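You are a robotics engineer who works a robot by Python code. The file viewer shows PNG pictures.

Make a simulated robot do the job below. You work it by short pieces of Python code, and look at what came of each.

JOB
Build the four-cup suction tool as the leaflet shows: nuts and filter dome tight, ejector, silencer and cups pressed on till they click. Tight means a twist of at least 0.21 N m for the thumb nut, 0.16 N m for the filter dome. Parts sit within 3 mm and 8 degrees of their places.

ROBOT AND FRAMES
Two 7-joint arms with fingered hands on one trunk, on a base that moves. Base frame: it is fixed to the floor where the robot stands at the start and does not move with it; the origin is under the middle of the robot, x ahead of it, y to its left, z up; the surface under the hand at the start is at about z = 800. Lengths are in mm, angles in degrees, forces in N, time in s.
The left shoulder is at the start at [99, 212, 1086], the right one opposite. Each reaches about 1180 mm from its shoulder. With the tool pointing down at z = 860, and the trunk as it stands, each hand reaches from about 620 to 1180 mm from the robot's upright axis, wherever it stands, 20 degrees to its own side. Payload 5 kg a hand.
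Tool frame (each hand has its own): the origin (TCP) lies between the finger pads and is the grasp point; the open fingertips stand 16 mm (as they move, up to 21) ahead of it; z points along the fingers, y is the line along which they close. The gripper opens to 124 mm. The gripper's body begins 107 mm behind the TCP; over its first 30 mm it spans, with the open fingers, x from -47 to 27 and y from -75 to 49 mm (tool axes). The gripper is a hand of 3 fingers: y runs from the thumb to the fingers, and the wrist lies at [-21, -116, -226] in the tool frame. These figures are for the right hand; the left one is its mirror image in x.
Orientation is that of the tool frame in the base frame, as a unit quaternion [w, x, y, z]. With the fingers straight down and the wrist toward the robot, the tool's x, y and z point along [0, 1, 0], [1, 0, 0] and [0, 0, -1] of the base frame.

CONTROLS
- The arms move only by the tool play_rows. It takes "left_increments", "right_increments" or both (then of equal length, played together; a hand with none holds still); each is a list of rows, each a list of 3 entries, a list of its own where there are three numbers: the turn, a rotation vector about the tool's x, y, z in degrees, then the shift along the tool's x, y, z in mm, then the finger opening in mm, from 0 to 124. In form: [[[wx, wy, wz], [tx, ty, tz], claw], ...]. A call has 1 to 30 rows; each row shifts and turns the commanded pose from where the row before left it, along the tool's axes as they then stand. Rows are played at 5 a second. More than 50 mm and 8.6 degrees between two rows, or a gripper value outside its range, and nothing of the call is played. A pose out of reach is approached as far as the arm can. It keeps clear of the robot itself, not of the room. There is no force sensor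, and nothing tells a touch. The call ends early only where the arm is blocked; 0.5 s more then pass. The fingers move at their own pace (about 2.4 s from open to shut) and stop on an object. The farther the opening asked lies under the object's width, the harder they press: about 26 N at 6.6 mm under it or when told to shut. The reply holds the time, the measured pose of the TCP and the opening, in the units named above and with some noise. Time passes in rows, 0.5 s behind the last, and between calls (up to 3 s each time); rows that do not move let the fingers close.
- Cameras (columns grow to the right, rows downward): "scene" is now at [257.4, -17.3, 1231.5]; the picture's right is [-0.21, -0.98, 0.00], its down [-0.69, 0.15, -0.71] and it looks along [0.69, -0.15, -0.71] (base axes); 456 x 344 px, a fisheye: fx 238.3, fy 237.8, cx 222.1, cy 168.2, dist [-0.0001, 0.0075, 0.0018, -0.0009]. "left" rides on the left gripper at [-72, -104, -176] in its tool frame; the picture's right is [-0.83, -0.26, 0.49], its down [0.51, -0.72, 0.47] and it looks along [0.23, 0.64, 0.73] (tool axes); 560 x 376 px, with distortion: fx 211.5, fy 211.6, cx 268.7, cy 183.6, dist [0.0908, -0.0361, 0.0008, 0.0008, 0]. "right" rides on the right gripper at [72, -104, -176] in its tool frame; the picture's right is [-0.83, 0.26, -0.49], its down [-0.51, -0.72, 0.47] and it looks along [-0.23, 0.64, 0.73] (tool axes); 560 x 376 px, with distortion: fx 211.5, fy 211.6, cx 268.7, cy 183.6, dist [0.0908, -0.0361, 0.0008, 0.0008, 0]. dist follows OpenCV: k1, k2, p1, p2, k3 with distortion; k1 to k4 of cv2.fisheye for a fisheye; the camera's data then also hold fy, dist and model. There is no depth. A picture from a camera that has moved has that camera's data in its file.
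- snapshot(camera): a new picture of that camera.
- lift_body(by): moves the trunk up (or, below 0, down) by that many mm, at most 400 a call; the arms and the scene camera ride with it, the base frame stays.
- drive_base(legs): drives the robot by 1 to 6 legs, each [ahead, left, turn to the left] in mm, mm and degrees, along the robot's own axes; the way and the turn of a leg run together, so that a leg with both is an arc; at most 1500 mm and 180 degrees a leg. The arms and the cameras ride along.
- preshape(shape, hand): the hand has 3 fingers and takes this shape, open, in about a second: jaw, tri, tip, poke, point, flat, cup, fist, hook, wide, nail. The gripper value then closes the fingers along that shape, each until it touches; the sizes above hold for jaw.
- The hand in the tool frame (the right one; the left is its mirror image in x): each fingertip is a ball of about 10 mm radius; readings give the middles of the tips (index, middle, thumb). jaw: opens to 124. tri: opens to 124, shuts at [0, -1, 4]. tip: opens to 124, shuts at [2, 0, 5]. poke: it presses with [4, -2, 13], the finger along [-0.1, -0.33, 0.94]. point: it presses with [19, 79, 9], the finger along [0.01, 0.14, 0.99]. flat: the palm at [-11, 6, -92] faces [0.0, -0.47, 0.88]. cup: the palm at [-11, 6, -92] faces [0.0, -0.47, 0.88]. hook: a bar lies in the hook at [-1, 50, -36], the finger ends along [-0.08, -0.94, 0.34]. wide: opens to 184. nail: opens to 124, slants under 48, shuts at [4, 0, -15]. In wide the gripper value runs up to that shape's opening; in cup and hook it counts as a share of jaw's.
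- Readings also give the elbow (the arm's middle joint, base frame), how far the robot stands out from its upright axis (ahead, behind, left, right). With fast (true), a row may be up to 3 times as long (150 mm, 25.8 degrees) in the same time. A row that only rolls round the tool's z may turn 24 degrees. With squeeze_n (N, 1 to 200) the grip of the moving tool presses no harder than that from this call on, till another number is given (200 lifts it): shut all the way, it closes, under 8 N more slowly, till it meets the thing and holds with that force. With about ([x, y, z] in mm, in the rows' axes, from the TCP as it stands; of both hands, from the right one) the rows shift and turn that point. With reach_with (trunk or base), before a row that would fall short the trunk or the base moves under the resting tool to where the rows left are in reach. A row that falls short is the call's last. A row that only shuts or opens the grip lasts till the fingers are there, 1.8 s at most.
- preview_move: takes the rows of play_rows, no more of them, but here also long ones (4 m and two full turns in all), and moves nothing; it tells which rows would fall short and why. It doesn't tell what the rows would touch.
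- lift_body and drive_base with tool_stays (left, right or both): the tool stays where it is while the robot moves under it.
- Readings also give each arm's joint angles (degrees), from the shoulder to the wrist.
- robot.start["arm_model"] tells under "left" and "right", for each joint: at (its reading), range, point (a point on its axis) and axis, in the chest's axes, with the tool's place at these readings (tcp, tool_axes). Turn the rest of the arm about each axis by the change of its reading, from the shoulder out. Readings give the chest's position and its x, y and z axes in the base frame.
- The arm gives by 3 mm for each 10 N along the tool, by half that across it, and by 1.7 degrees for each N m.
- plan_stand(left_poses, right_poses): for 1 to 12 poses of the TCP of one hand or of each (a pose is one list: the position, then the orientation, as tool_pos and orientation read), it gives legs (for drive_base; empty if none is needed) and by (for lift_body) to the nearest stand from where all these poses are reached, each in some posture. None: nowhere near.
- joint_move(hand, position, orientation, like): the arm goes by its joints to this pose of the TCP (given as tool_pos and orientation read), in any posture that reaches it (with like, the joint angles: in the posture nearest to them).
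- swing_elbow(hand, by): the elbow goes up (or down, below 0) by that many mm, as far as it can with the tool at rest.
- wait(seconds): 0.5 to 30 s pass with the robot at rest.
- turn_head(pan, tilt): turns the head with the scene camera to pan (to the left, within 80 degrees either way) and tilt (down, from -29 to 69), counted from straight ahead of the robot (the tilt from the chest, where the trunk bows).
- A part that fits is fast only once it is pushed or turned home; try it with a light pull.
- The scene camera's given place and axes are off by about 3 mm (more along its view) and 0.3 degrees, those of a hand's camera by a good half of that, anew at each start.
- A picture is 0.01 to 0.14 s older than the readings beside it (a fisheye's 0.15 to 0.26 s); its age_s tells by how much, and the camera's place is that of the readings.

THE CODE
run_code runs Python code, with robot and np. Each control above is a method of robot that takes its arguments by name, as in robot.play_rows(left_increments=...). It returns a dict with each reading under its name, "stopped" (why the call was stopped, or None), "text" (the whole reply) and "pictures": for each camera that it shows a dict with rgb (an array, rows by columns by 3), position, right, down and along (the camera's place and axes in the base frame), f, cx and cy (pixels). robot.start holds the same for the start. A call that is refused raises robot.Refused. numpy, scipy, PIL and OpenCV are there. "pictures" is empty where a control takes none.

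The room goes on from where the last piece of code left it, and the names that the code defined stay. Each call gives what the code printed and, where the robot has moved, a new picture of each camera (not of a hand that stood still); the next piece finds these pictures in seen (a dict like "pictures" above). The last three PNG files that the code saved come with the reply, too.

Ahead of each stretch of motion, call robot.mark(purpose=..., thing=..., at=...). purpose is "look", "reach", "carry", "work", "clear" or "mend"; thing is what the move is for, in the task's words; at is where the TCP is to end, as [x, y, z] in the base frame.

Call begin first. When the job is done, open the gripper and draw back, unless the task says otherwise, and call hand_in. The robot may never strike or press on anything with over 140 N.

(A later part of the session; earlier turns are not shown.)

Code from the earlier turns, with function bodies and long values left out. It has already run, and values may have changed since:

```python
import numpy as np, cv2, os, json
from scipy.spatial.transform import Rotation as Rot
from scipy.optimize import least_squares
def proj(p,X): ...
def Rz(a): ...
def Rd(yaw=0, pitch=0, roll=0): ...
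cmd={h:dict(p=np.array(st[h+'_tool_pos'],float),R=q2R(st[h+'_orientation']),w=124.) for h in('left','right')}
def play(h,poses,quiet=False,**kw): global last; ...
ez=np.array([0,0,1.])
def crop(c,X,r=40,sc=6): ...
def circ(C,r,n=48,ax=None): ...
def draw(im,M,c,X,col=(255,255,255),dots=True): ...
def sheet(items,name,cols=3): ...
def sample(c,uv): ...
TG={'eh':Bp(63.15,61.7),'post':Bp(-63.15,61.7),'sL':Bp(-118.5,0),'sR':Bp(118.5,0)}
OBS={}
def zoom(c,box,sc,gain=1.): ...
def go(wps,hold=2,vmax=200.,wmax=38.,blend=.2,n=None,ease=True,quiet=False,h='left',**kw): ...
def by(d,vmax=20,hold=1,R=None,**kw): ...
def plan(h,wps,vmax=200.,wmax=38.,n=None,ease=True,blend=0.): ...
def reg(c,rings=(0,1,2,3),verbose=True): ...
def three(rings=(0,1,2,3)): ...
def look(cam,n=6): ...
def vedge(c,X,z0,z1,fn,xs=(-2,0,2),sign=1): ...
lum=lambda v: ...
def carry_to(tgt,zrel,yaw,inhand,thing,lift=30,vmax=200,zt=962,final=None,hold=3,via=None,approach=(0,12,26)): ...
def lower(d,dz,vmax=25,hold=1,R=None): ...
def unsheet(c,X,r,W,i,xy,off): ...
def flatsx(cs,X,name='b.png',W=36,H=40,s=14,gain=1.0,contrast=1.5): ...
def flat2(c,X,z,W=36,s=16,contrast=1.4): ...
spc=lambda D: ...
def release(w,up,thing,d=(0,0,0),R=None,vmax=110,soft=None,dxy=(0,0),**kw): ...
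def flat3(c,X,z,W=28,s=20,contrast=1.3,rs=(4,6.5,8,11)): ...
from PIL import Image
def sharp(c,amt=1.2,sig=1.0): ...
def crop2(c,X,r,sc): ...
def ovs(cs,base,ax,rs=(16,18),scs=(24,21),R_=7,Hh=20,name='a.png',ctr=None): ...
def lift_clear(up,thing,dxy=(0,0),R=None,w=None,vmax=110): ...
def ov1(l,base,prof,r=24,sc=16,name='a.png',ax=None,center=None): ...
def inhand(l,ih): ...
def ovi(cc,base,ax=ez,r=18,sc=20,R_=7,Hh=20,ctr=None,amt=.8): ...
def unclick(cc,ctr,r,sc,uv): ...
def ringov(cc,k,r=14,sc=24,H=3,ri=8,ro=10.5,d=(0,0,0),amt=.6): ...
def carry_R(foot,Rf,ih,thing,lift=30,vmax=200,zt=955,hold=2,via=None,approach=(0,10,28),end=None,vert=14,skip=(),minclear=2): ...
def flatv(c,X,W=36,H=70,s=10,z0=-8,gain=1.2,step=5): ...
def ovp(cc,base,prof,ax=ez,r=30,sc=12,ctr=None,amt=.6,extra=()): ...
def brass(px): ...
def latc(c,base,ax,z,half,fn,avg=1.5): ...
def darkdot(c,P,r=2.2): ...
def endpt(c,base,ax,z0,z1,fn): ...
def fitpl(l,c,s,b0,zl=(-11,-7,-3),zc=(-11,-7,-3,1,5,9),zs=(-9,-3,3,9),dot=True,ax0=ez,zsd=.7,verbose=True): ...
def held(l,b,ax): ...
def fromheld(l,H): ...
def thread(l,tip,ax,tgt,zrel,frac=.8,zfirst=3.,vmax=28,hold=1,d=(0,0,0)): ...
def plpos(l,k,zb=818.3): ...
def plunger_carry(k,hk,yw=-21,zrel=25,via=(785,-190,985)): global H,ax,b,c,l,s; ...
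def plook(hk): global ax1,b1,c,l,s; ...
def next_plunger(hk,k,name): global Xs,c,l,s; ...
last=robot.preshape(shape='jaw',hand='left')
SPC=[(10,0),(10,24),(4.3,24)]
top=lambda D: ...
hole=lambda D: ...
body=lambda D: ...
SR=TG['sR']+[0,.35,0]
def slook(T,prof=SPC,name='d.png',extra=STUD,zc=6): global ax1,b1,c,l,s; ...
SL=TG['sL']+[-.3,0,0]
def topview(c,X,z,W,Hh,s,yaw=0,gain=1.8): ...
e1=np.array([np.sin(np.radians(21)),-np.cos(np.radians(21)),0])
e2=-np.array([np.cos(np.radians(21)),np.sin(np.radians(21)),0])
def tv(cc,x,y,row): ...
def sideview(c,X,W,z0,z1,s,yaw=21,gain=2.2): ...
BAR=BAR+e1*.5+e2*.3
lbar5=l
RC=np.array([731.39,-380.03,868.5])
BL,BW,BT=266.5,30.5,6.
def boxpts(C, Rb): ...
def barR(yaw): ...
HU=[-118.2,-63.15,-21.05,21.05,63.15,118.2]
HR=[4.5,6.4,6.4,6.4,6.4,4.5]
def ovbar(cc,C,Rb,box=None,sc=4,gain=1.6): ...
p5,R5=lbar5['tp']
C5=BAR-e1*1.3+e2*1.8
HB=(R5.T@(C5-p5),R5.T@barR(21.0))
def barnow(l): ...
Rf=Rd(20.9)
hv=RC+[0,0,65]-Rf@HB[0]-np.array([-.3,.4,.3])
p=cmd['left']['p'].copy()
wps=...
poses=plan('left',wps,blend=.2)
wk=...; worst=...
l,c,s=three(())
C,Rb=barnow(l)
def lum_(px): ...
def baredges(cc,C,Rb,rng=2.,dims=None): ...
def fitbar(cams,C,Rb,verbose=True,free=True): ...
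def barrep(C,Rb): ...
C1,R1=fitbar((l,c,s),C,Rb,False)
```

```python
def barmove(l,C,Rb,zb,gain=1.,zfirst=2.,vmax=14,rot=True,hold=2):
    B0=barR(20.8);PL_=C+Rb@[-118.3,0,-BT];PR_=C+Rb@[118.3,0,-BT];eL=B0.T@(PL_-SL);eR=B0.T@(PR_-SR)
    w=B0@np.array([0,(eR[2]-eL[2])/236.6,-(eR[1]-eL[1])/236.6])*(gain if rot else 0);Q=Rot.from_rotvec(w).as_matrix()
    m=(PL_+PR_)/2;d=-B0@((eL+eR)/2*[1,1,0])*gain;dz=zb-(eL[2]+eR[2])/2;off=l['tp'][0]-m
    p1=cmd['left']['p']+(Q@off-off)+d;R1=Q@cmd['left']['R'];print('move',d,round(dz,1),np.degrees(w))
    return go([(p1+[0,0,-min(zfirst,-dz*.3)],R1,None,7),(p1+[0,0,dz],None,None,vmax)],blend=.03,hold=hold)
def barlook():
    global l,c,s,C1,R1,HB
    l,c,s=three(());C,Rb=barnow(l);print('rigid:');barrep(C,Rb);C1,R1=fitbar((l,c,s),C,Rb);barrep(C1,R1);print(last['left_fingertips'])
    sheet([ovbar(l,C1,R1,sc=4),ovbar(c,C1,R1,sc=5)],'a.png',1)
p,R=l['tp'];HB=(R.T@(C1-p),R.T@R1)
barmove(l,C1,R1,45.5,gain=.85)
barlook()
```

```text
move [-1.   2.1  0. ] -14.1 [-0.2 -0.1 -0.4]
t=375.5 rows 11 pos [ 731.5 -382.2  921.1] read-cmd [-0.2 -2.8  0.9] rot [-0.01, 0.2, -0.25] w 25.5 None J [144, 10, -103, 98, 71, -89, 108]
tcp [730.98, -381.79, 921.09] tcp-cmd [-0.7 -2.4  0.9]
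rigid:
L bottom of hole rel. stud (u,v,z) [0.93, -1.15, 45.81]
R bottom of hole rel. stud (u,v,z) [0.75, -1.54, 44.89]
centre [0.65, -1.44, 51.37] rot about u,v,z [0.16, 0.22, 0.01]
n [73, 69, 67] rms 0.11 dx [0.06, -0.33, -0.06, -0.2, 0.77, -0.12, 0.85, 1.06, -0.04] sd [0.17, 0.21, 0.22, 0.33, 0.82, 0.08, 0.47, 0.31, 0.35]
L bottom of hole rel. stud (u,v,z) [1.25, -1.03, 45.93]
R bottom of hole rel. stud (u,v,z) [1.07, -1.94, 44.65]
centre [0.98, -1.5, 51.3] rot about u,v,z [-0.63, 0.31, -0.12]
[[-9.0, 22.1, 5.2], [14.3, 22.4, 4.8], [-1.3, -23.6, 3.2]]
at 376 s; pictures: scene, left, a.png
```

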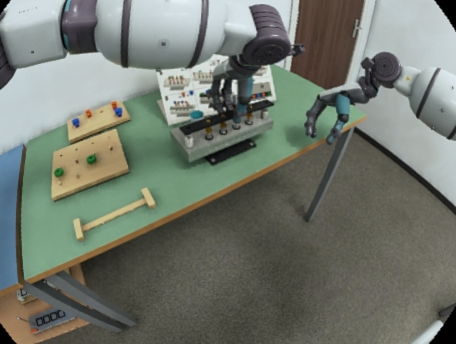

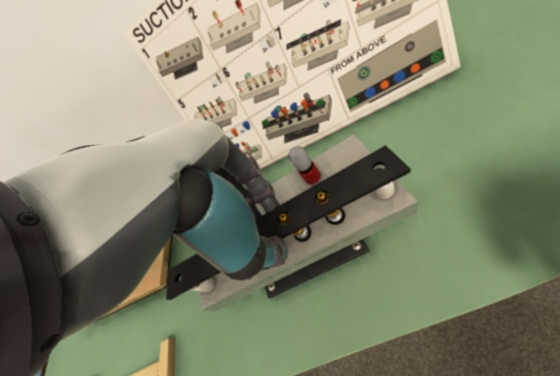

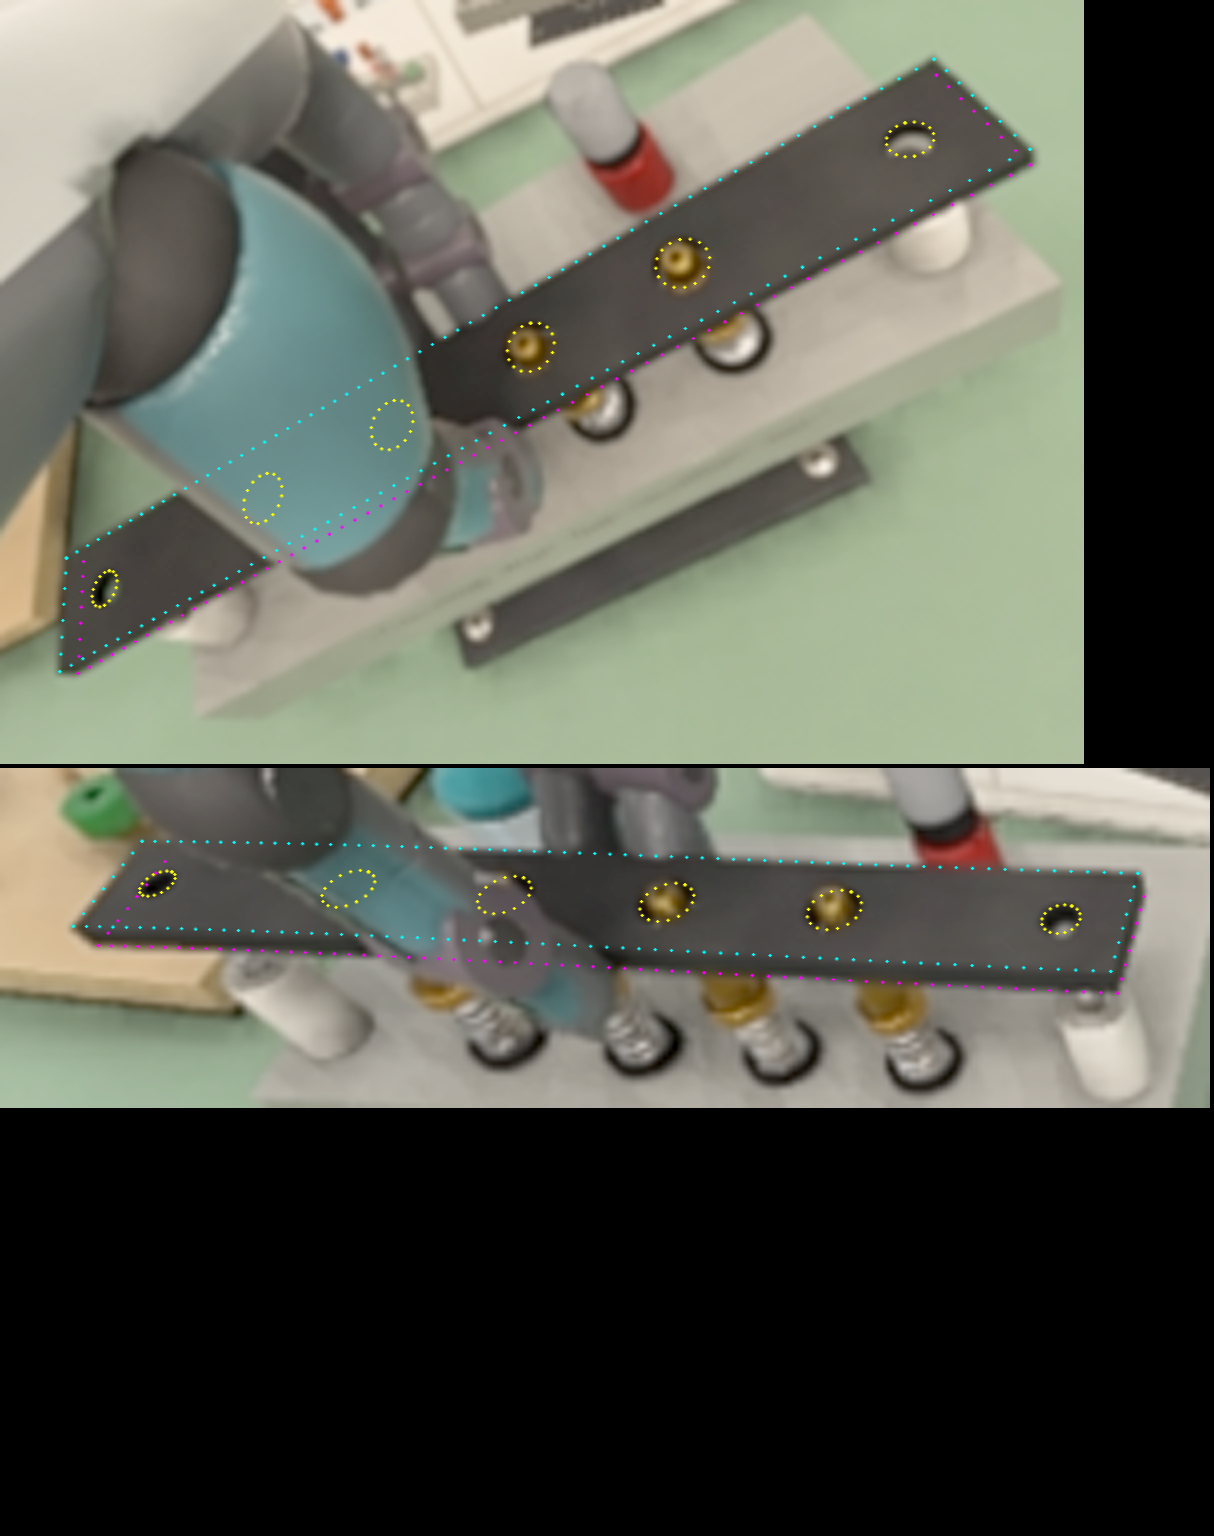

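```python
barmove(l,C1,R1,42.6,gain=.7,zfirst=.4,vmax=8,hold=1)
barlook()
```

```text
move [0.7 1.1 0. ] -2.7 [-0.2 -0.1  0.2]
t=376.8 rows 6 pos [ 731.7 -378.8  916.3] read-cmd [-0.7 -0.5 -1.2] rot [0.1, 0.34, -0.41] w 25.5 None J [144, 10, -103, 99, 70, -89, 108]
tcp [730.61, -379.6, 917.69] tcp-cmd [-1.8 -1.3  0.2]
rigid:
L bottom of hole rel. stud (u,v,z) [-1.24, -0.76, 42.31]
R bottom of hole rel. stud (u,v,z) [-1.42, -1.08, 41.59]
centre [-1.53, -1.01, 47.97] rot about u,v,z [0.13, 0.17, 0.02]
n [69, 66, 65] rms 0.2 dx [0.18, -0.75, 0.1, -0.37, 0.45, -0.17, 0.03, 0.91, 0.05] sd [0.16, 0.19, 0.21, 0.32, 0.77, 0.08, 0.32, 0.3, 0.33]
L bottom of hole rel. stud (u,v,z) [-0.46, -0.56, 42.03]
R bottom of hole rel. stud (u,v,z) [-0.64, -1.59, 42.08]
centre [-0.76, -1.11, 48.07] rot about u,v,z [-0.43, -0.01, -0.15]
[[-9.0, 22.1, 5.2], [14.3, 22.4, 4.8], [-1.3, -23.6, 3.2]]
at 377 s; pictures: scene, left, a.png
```

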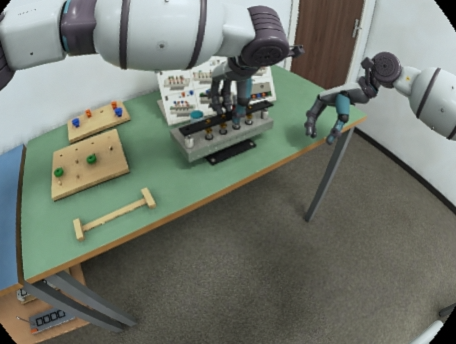

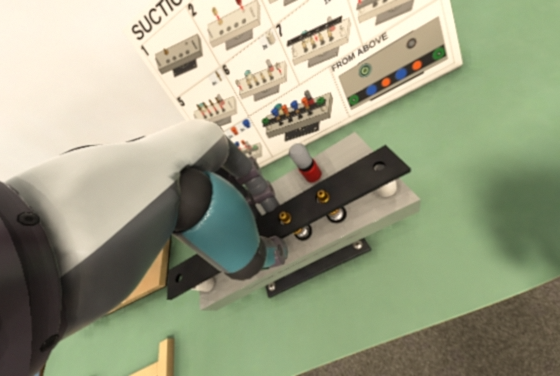

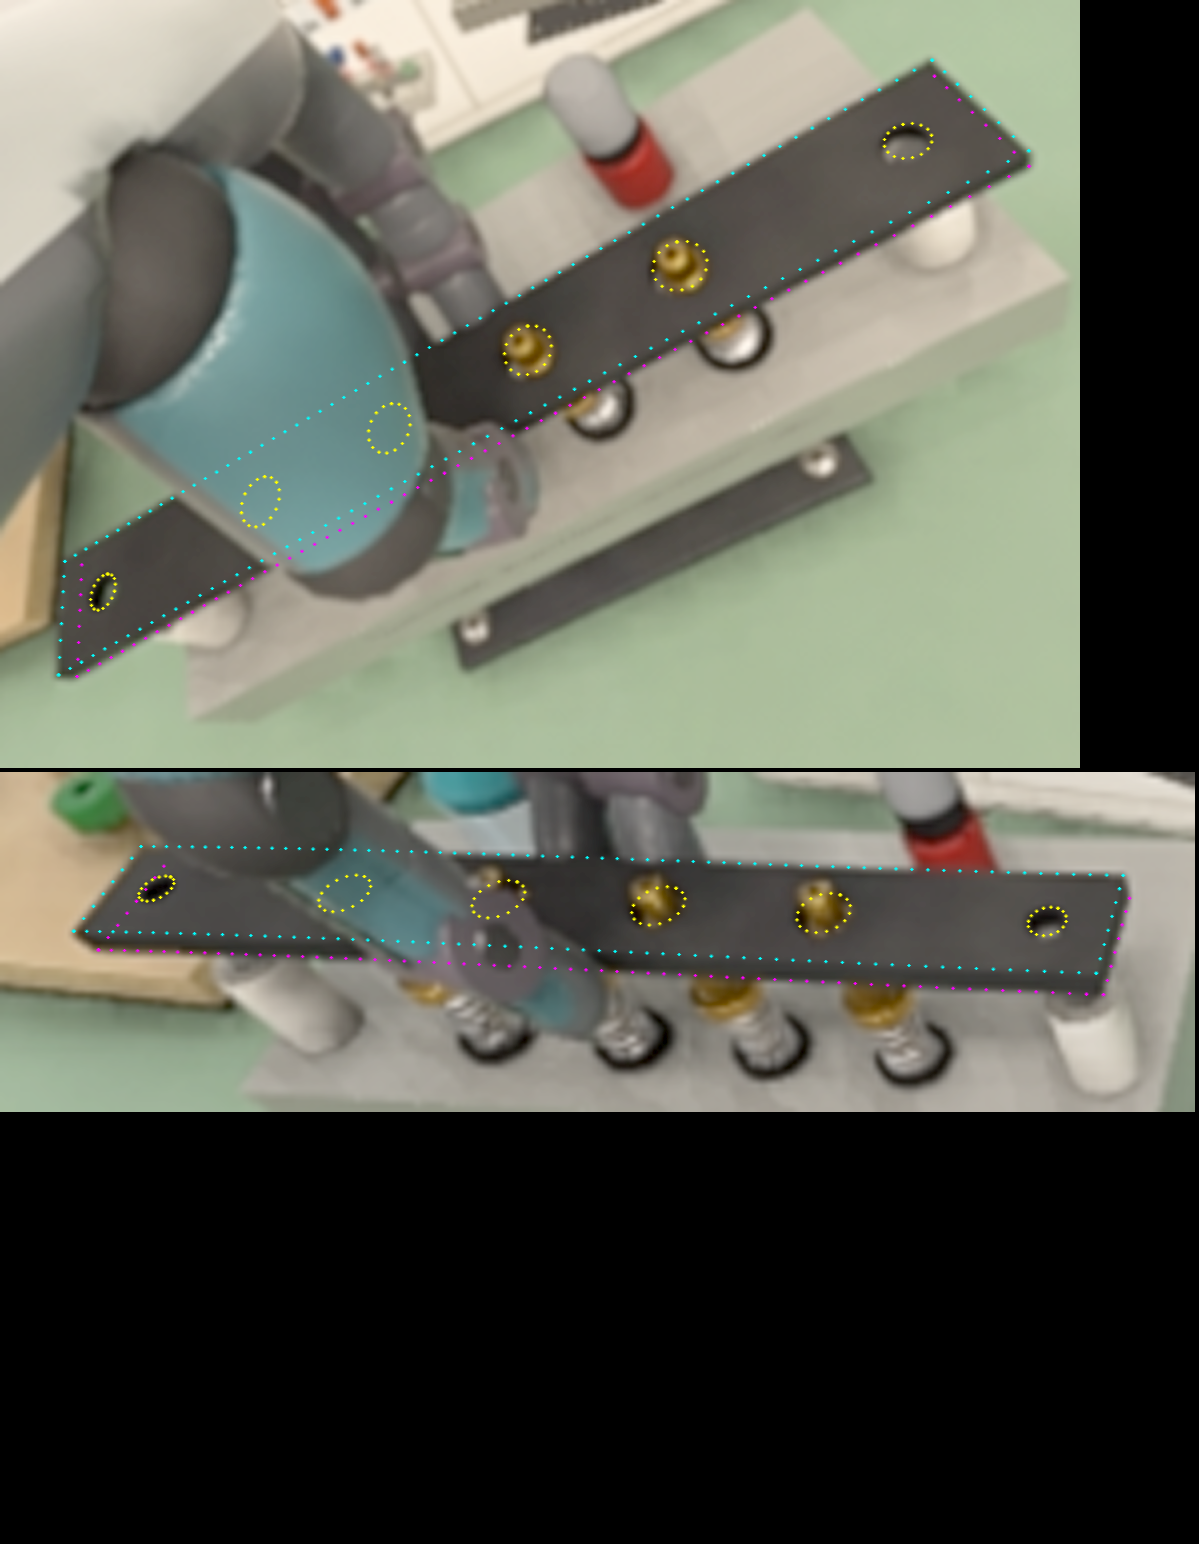

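```python
barmove(l,C1,R1,37.5,gain=.75,zfirst=.1,vmax=8,hold=1)
barlook()
```

```text
move [ 0.9 -0.1  0. ] -4.6 [0.  0.  0.2]
t=378.3 rows 7 pos [ 733.  -378.6  912.9] read-cmd [-0.3 -0.2 -0. ] rot [0.18, 0.27, -0.09] w 25.5 None J [144, 10, -103, 98, 70, -89, 109]
tcp [732.11, -379.37, 912.95] tcp-cmd [-1.2 -1.  -0. ]
rigid:
L bottom of hole rel. stud (u,v,z) [-0.92, -0.21, 37.67]
R bottom of hole rel. stud (u,v,z) [-1.11, 1.31, 36.75]
centre [-1.21, 0.46, 43.22] rot about u,v,z [0.09, 0.22, 0.47]
n [73, 63, 66] rms 0.11 dx [0.14, -0.5, -0.06, -0.66, 0.42, -0.39, 0.97, 0.84, 0.15] sd [0.16, 0.23, 0.24, 0.32, 0.77, 0.08, 0.51, 0.31, 0.4]
L bottom of hole rel. stud (u,v,z) [-0.36, 0.5, 36.65]
R bottom of hole rel. stud (u,v,z) [-0.54, 0.39, 37.66]
centre [-0.69, 0.42, 43.17] rot about u,v,z [-0.54, -0.24, 0.07]
[[-9.0, 22.1, 5.2], [14.3, 22.4, 4.8], [-1.3, -23.6, 3.2]]
at 378 s; pictures: scene, left, a.png
```

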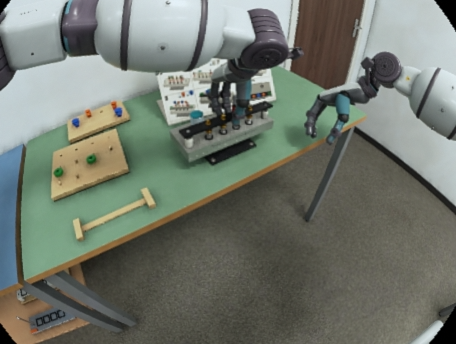

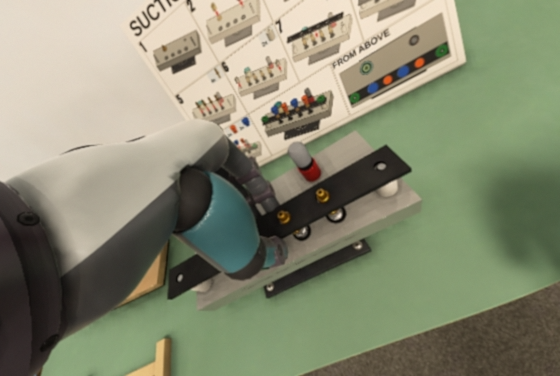

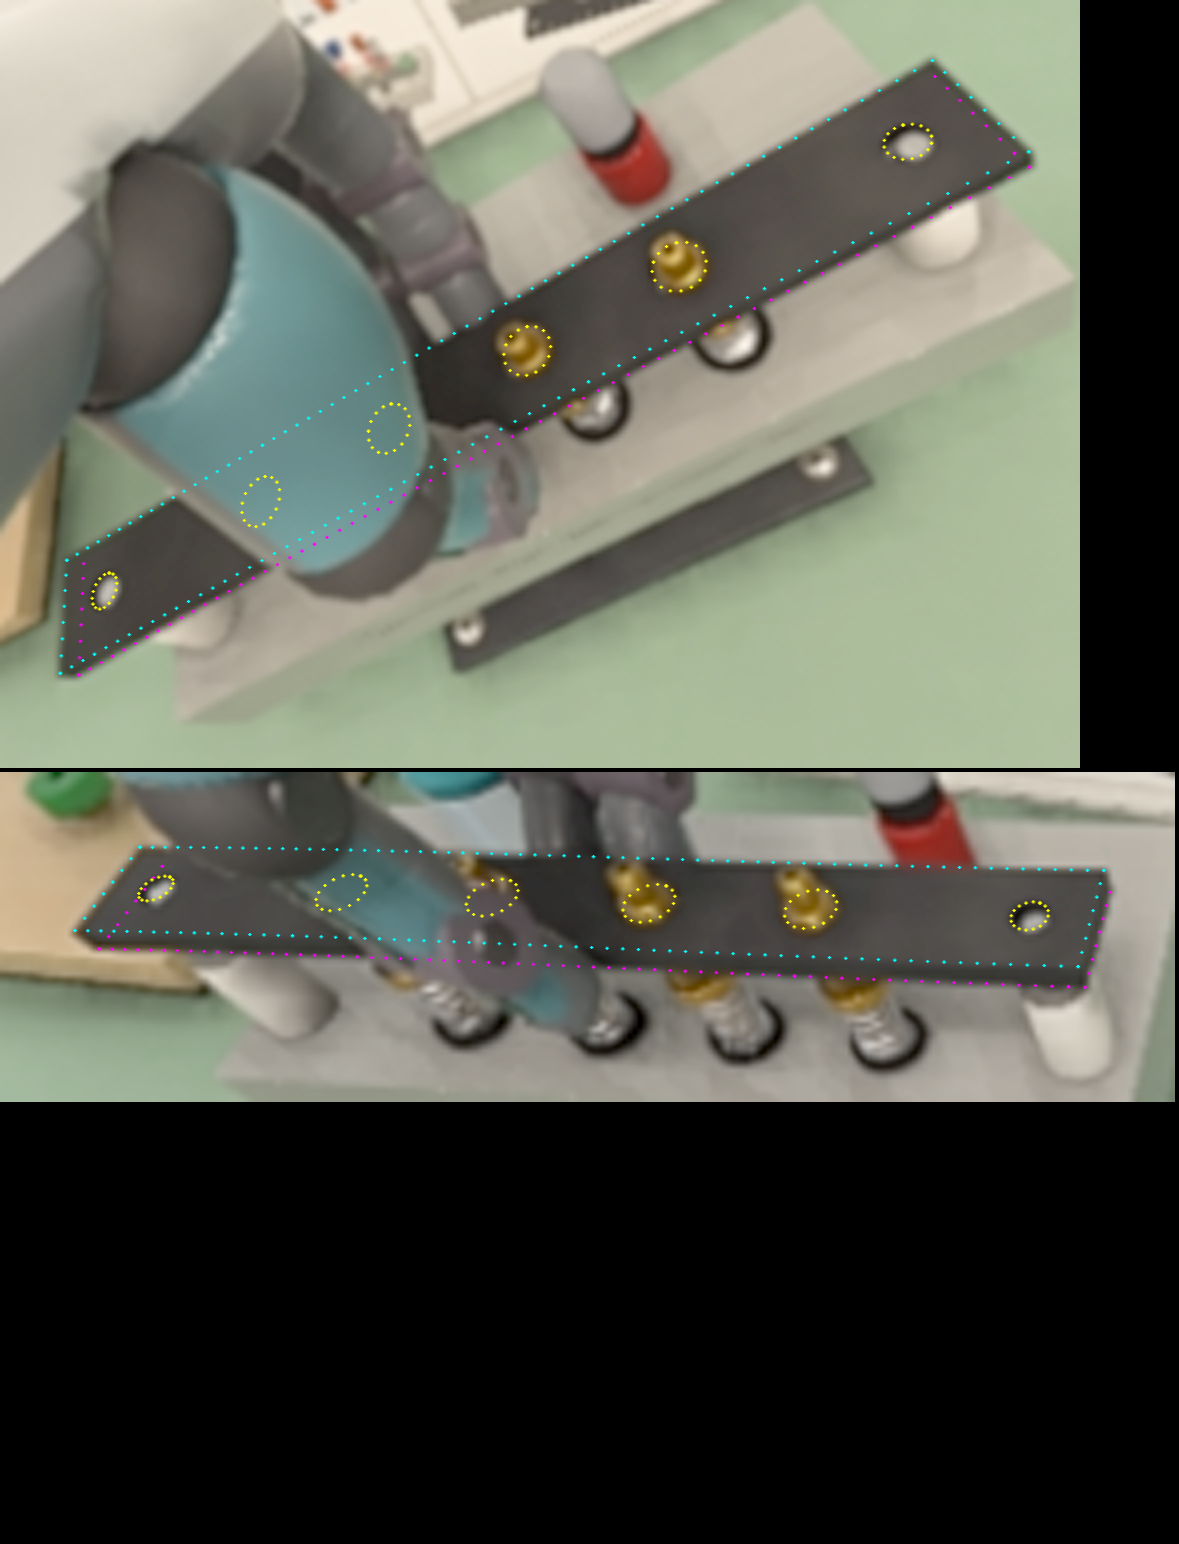

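```python
by((.1,-.2,-13.8),vmax=16,hold=1)
barlook()
```

```text
t=380.0 rows 8 pos [ 732.1 -379.7  905.7] read-cmd [-1.3 -1.1  6.6] rot [0.14, 0.02, -0.08] w 25.6 None J [143, 10, -104, 98, 70, -88, 109]
tcp [732.17, -379.4, 906.19] tcp-cmd [-1.2 -0.8  7. ]
rigid:
L bottom of hole rel. stud (u,v,z) [-0.86, -0.22, 30.68]
R bottom of hole rel. stud (u,v,z) [-1.05, 1.45, 30.22]
centre [-1.15, 0.52, 36.46] rot about u,v,z [0.2, 0.11, 0.5]
n [68, 60, 72] rms 0.1 dx [0.13, -0.53, 0.73, -0.15, -0.01, -0.49, 0.87, 0.8, 0.14] sd [0.18, 0.24, 0.26, 0.31, 0.72, 0.08, 0.54, 0.32, 0.39]
L bottom of hole rel. stud (u,v,z) [-0.31, 0.73, 31.12]
R bottom of hole rel. stud (u,v,z) [-0.49, 0.37, 31.25]
centre [-0.62, 0.45, 37.2] rot about u,v,z [0.16, -0.03, 0.01]
[[-9.0, 22.1, 5.2], [14.3, 22.4, 4.8], [-1.3, -23.6, 3.2]]
at 380 s; pictures: scene, left, a.png
```

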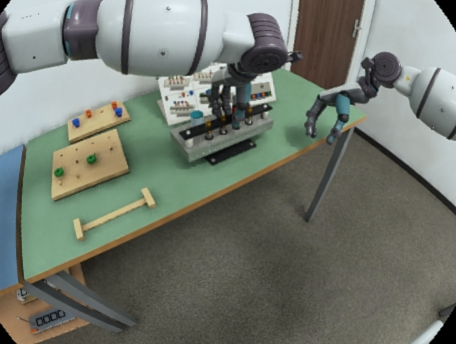

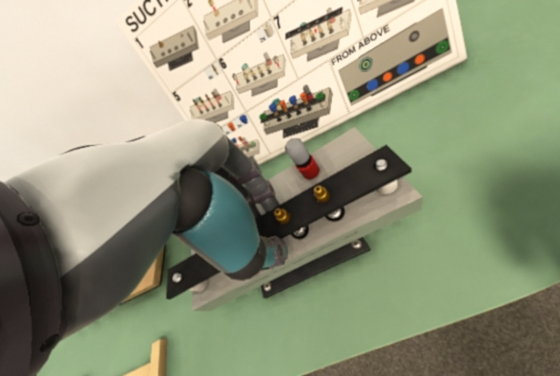

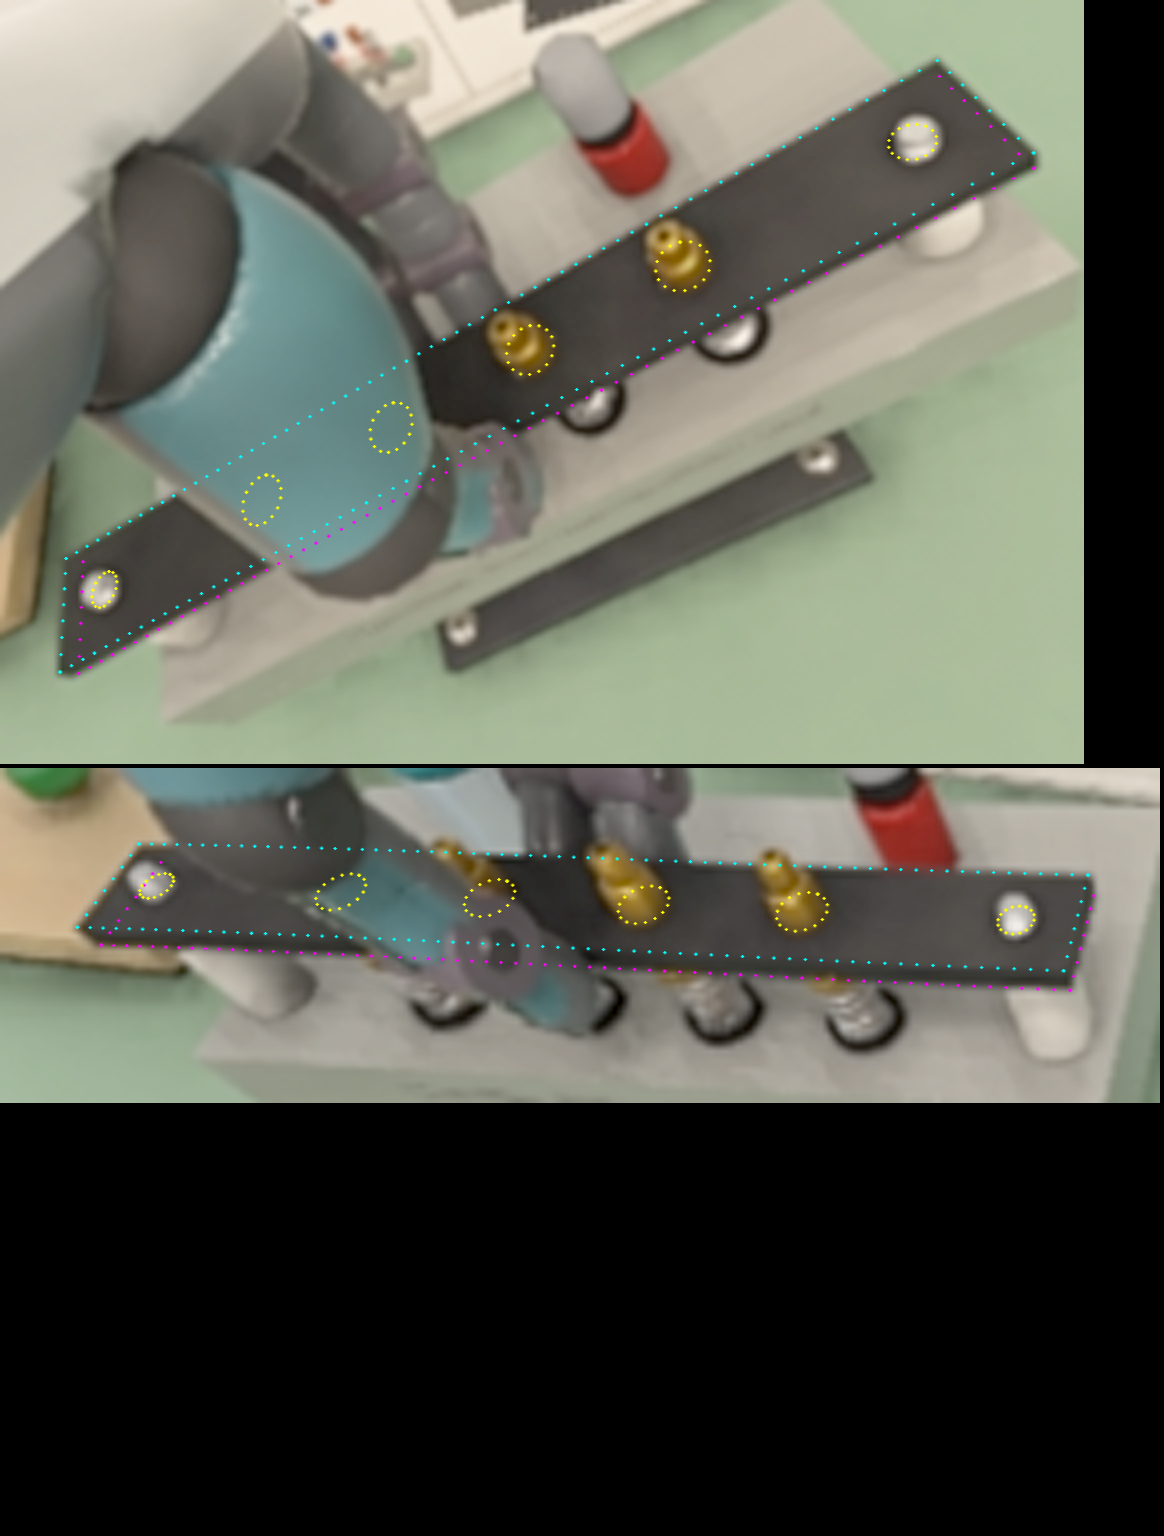

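```python
s=reg(look('scene',30),(),False);c=reg(look('right',24),(),False)
def ovm(cc,X,r,sc,items,gain=1.5):
    im,M=crop(sharp(cc,.6),X,r,sc);im=np.clip(255*(im/255.)**(1/gain),0,255).astype(np.uint8)
    for b2,p2,col in items:
        for rr,z in p2: draw(im,M,cc,circ(b2+ez*z,rr,int(10+2*rr)),col)
    return im
its=[(SL,SPC[:2]+[(3.8,41)],(0,255,255)),(SR,SPC[:2]+[(3.8,41)],(0,255,255))]+[(TG[k],[(8.3,19.5),(8.3,23),(3.5,53)],(255,0,255)) for k in('h1','h2','h3','h4')]
sheet([ovm(c,SL+[0,0,22],26,12,its),ovm(c,SR+[0,0,22],26,12,its),ovm(c,TG['h4']+[0,0,26],26,12,its),ovm(s,SL+[0,0,22],16,19,its),ovm(s,SR+[0,0,22],16,19,its),ovm(s,TG['h1']+[0,0,26],16,19,its)],'a.png',3)
print(robot.preview_move(left_increments=[[[0,0,0],[0,0,0],0]])['text'][:300])
```

```text
every row is in reach
left fingertips at the last pose, as now bent (base frame): [[755.0, -380.0, 894.0], [746.0, -357.0, 894.0], [709.0, -389.0, 896.0]]
at 380 s; pictures: scene, a.png
```

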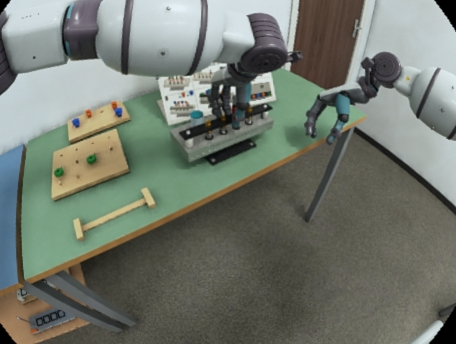

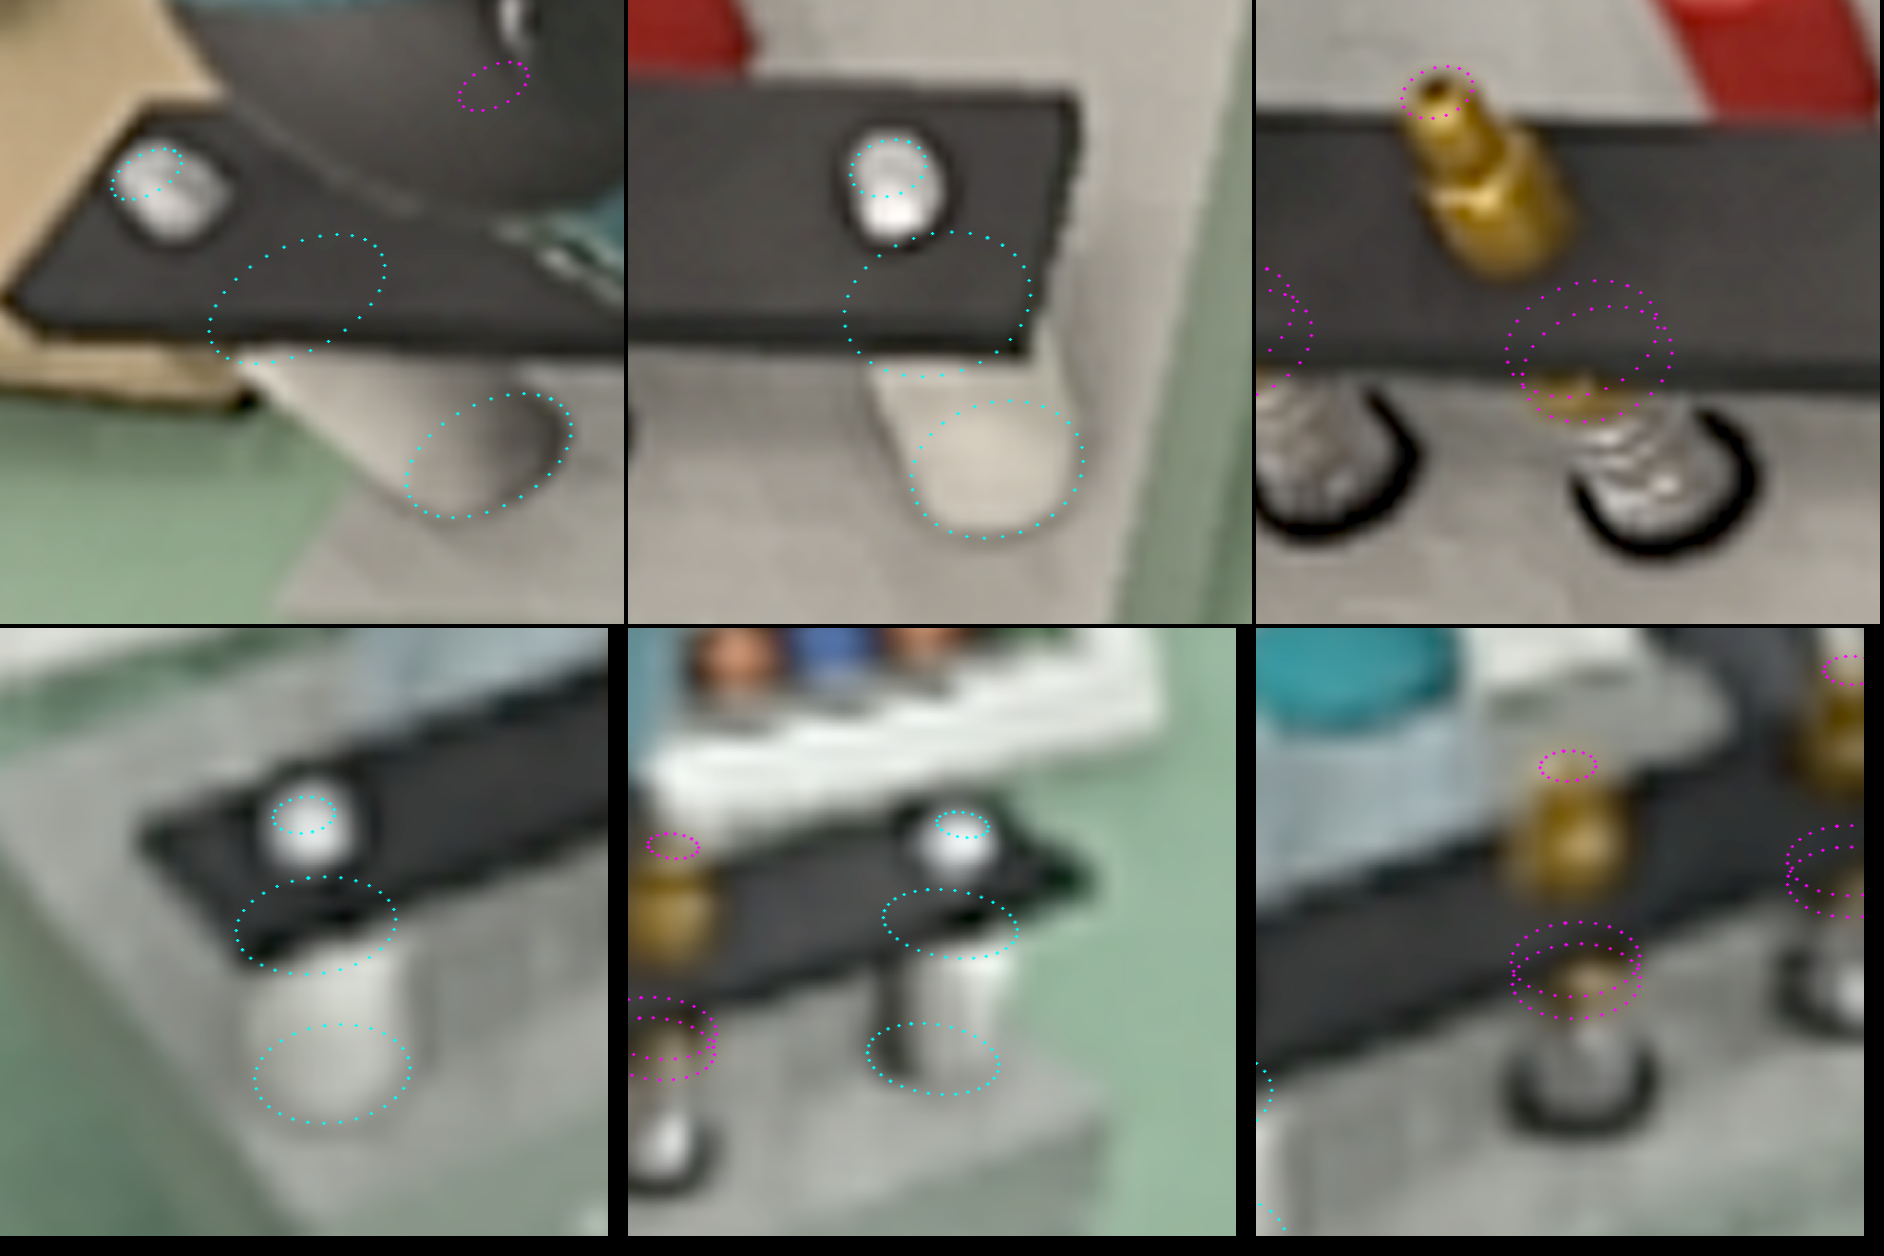

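```python
B0=barR(20.8);p=cmd['left']['p'].copy();R=cmd['left']['R'];d=B0@np.array([.4,-.6,0]);R2=Rz(-.3)@R
robot.mark(purpose='mend',thing='black bar',at=(p+d).round().tolist())
play('left',[(p+[0,0,4],R,0),(p+[0,0,6.5],R,0),(p+d+[0,0,6.5],R2,0),(p+d+[0,0,5.5],R2,0),(p+d+[0,0,4],R2,0),(p+d+[0,0,4],R2,0)],quiet=True)
barlook()
```

```text
tcp [732.32, -379.47, 906.19] tcp-cmd [-0.6 -0.3  3. ]
rigid:
L bottom of hole rel. stud (u,v,z) [-0.75, 0.83, 30.67]
R bottom of hole rel. stud (u,v,z) [-0.93, 0.63, 30.23]
centre [-1.04, 0.63, 36.46] rot about u,v,z [0.13, 0.11, 0.05]
n [71, 57, 71] rms 0.1 dx [-0.01, -0.52, 0.86, -0.09, 0.05, 0.01, 0.65, 0.65, 0.32] sd [0.18, 0.25, 0.31, 0.33, 0.78, 0.08, 0.6, 0.37, 0.57]
L bottom of hole rel. stud (u,v,z) [-0.26, 0.61, 31.4]
R bottom of hole rel. stud (u,v,z) [-0.44, 0.44, 31.22]
centre [-0.56, 0.44, 37.32] rot about u,v,z [0.05, 0.04, 0.06]
[[-9.0, 22.1, 5.2], [14.3, 22.4, 4.8], [-1.3, -23.6, 3.2]]
at 381 s; pictures: scene, a.png
```

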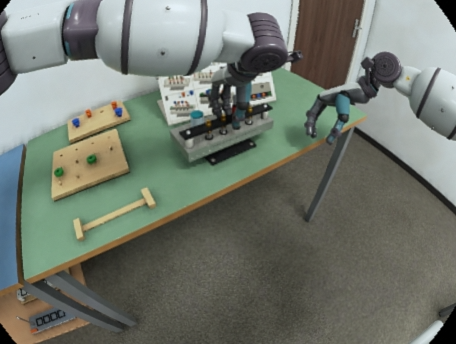

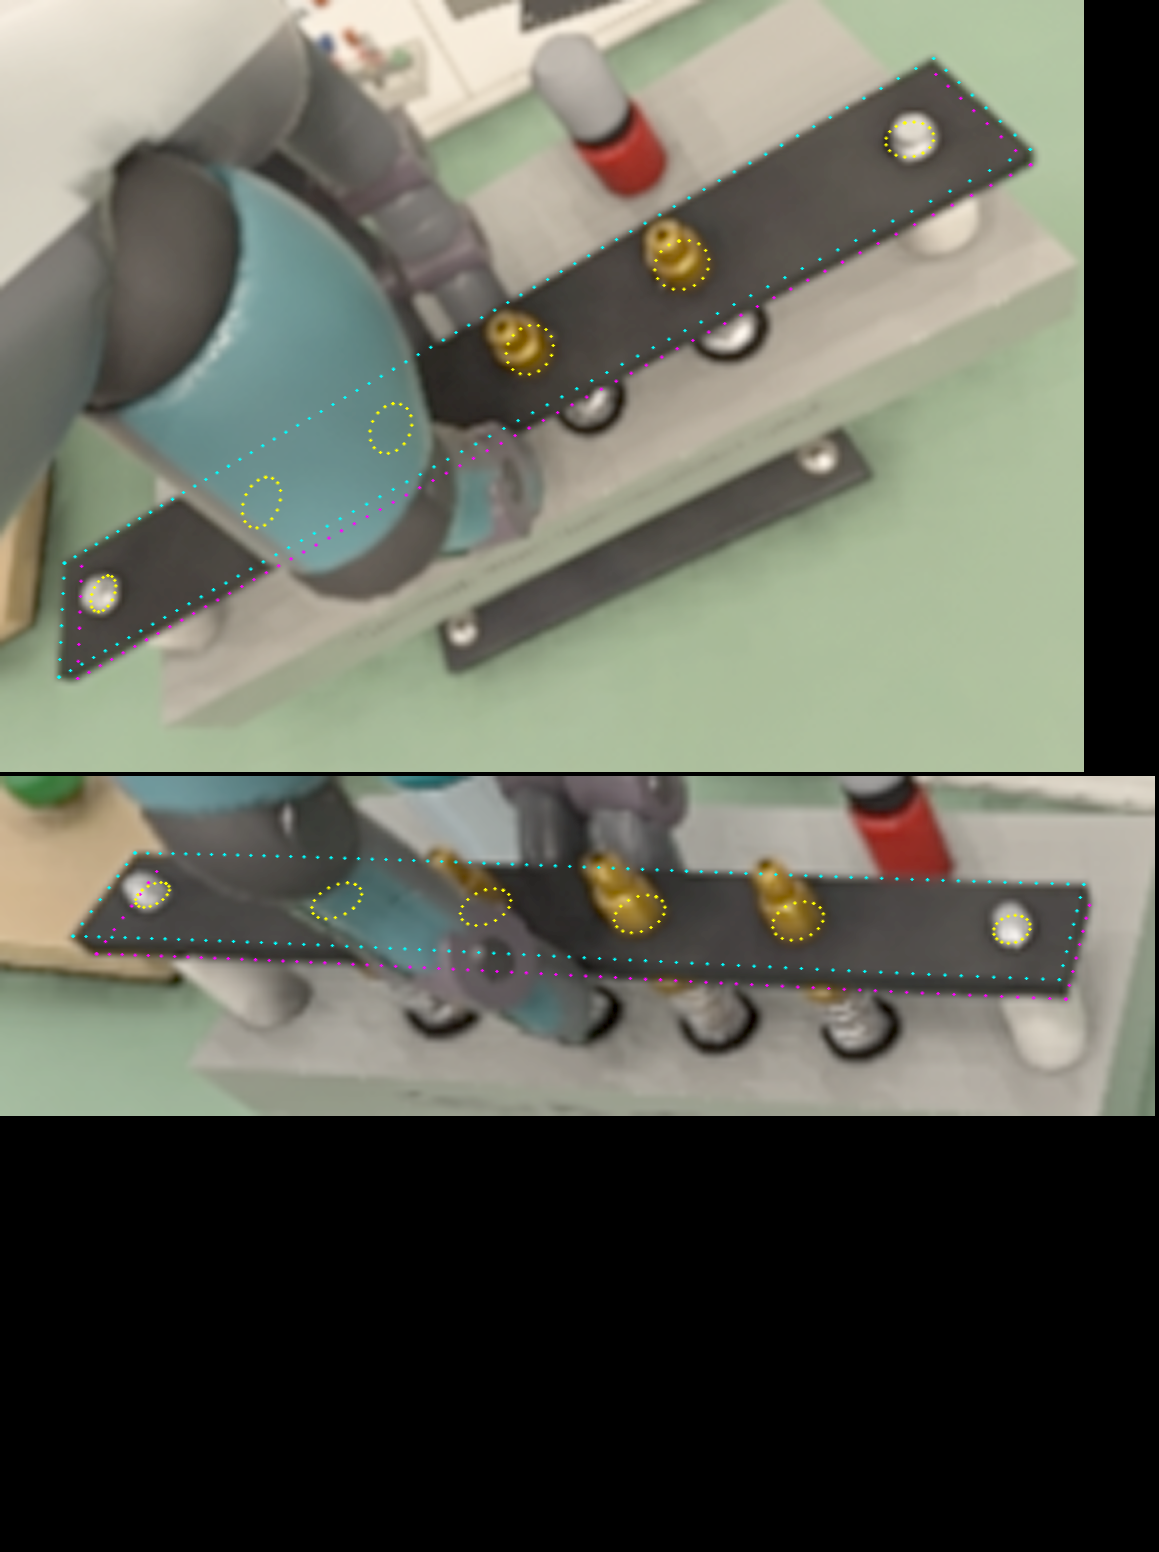

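```python
p=cmd['left']['p'].copy();R=cmd['left']['R'];d=B0@np.array([.5,-1.3,0])
play('left',[(p+[0,0,2.2],R,0),(p+d*.35+[0,0,2.0],R,0),(p+d*.7+[0,0,1.6],R,0),(p+d+[0,0,1.2],R,0),(p+d+[0,0,1.],R,0)],quiet=True)
barlook()
```

```text
tcp [731.62, -379.73, 906.34] tcp-cmd [-0.3  0.3  2.2]
rigid:
L bottom of hole rel. stud (u,v,z) [-0.75, 0.07, 30.79]
R bottom of hole rel. stud (u,v,z) [-0.93, -0.1, 30.41]
centre [-1.04, -0.11, 36.61] rot about u,v,z [0.16, 0.09, 0.06]
n [70, 60, 74] rms 0.12 dx [-0.01, -0.53, 0.85, -0.13, -0.02, -0.13, 0.44, 0.64, 0.27] sd [0.19, 0.24, 0.3, 0.33, 0.77, 0.09, 0.56, 0.36, 0.53]
L bottom of hole rel. stud (u,v,z) [-0.24, 0.13, 31.37]
R bottom of hole rel. stud (u,v,z) [-0.42, -0.55, 31.53]
centre [-0.55, -0.3, 37.46] rot about u,v,z [0.14, -0.04, -0.06]
[[-9.0, 22.1, 5.2], [14.3, 22.4, 4.8], [-1.3, -23.6, 3.2]]
at 382 s; pictures: scene, a.png
```

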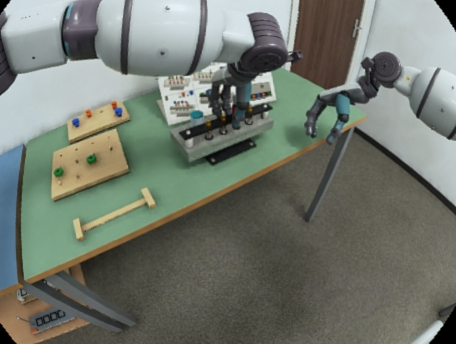

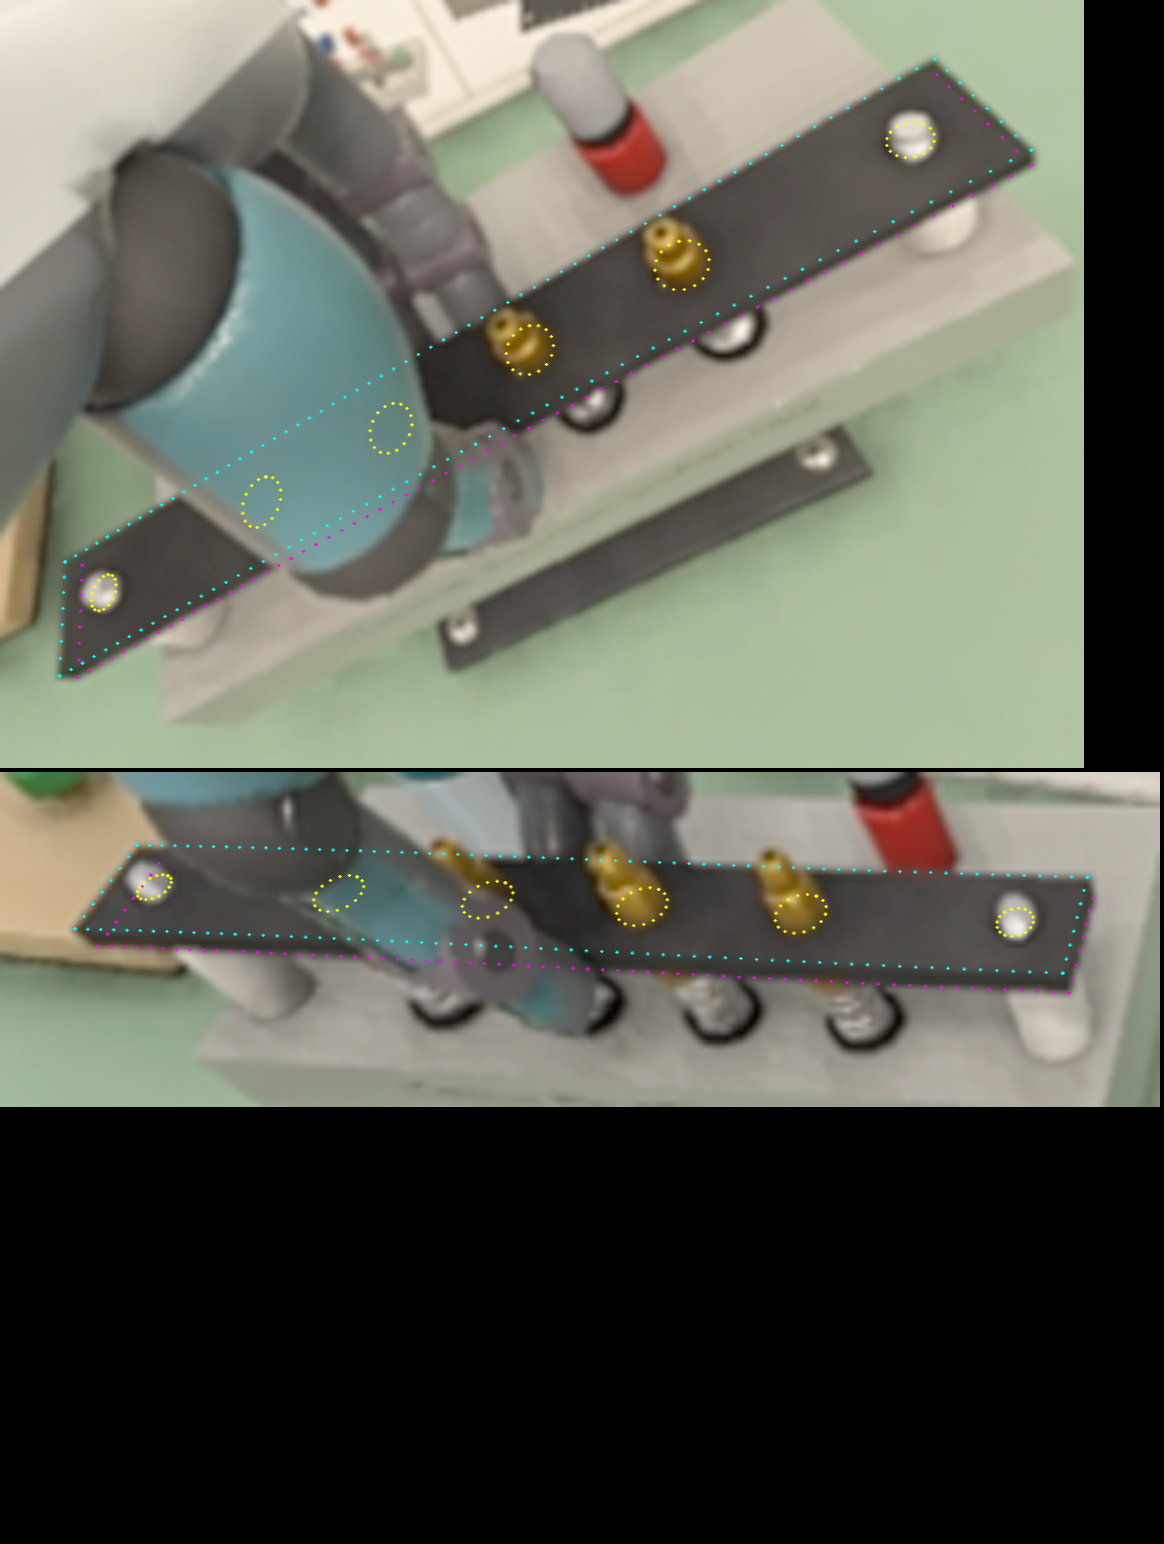

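```python
LP=np.array([975.,-440,900])
cands=[]
for k,v in list(globals().items()):
    if isinstance(v,dict) and 'rgb' in v and 'position' in v:
        try:
            u=proj(v,LP);d=np.linalg.norm(LP-v['position'])
            if 0<u[0]<v['rgb'].shape[1] and 0<u[1]<v['rgb'].shape[0] and (LP-v['position'])@v['along']>0: cands.append((round(d),k,np.round(u).tolist()))
        except Exception as e: pass
print(sorted(cands)[:12])
k=sorted(cands)[0][1];v=globals()[k]
Image.fromarray(zoom(v,(0,0,560,376),3)).save('a.png')
```

```text
[(310, 'l22', [435.0, 52.0]), (316, 'l31', [416.0, 44.0]), (316, 'l35', [416.0, 45.0]), (317, 'l29', [414.0, 46.0]), (319, 'l25', [413.0, 47.0]), (319, 'l26', [413.0, 47.0]), (333, 'l21', [433.0, 78.0]), (334, 'l39', [374.0, 49.0]), (335, 'l11', [210.0, 147.0]), (336, 'l10', [210.0, 148.0]), (336, 'l9', [211.0, 148.0]), (338, 'l8', [213.0, 150.0])]
at 382 s; pictures: a.png
```

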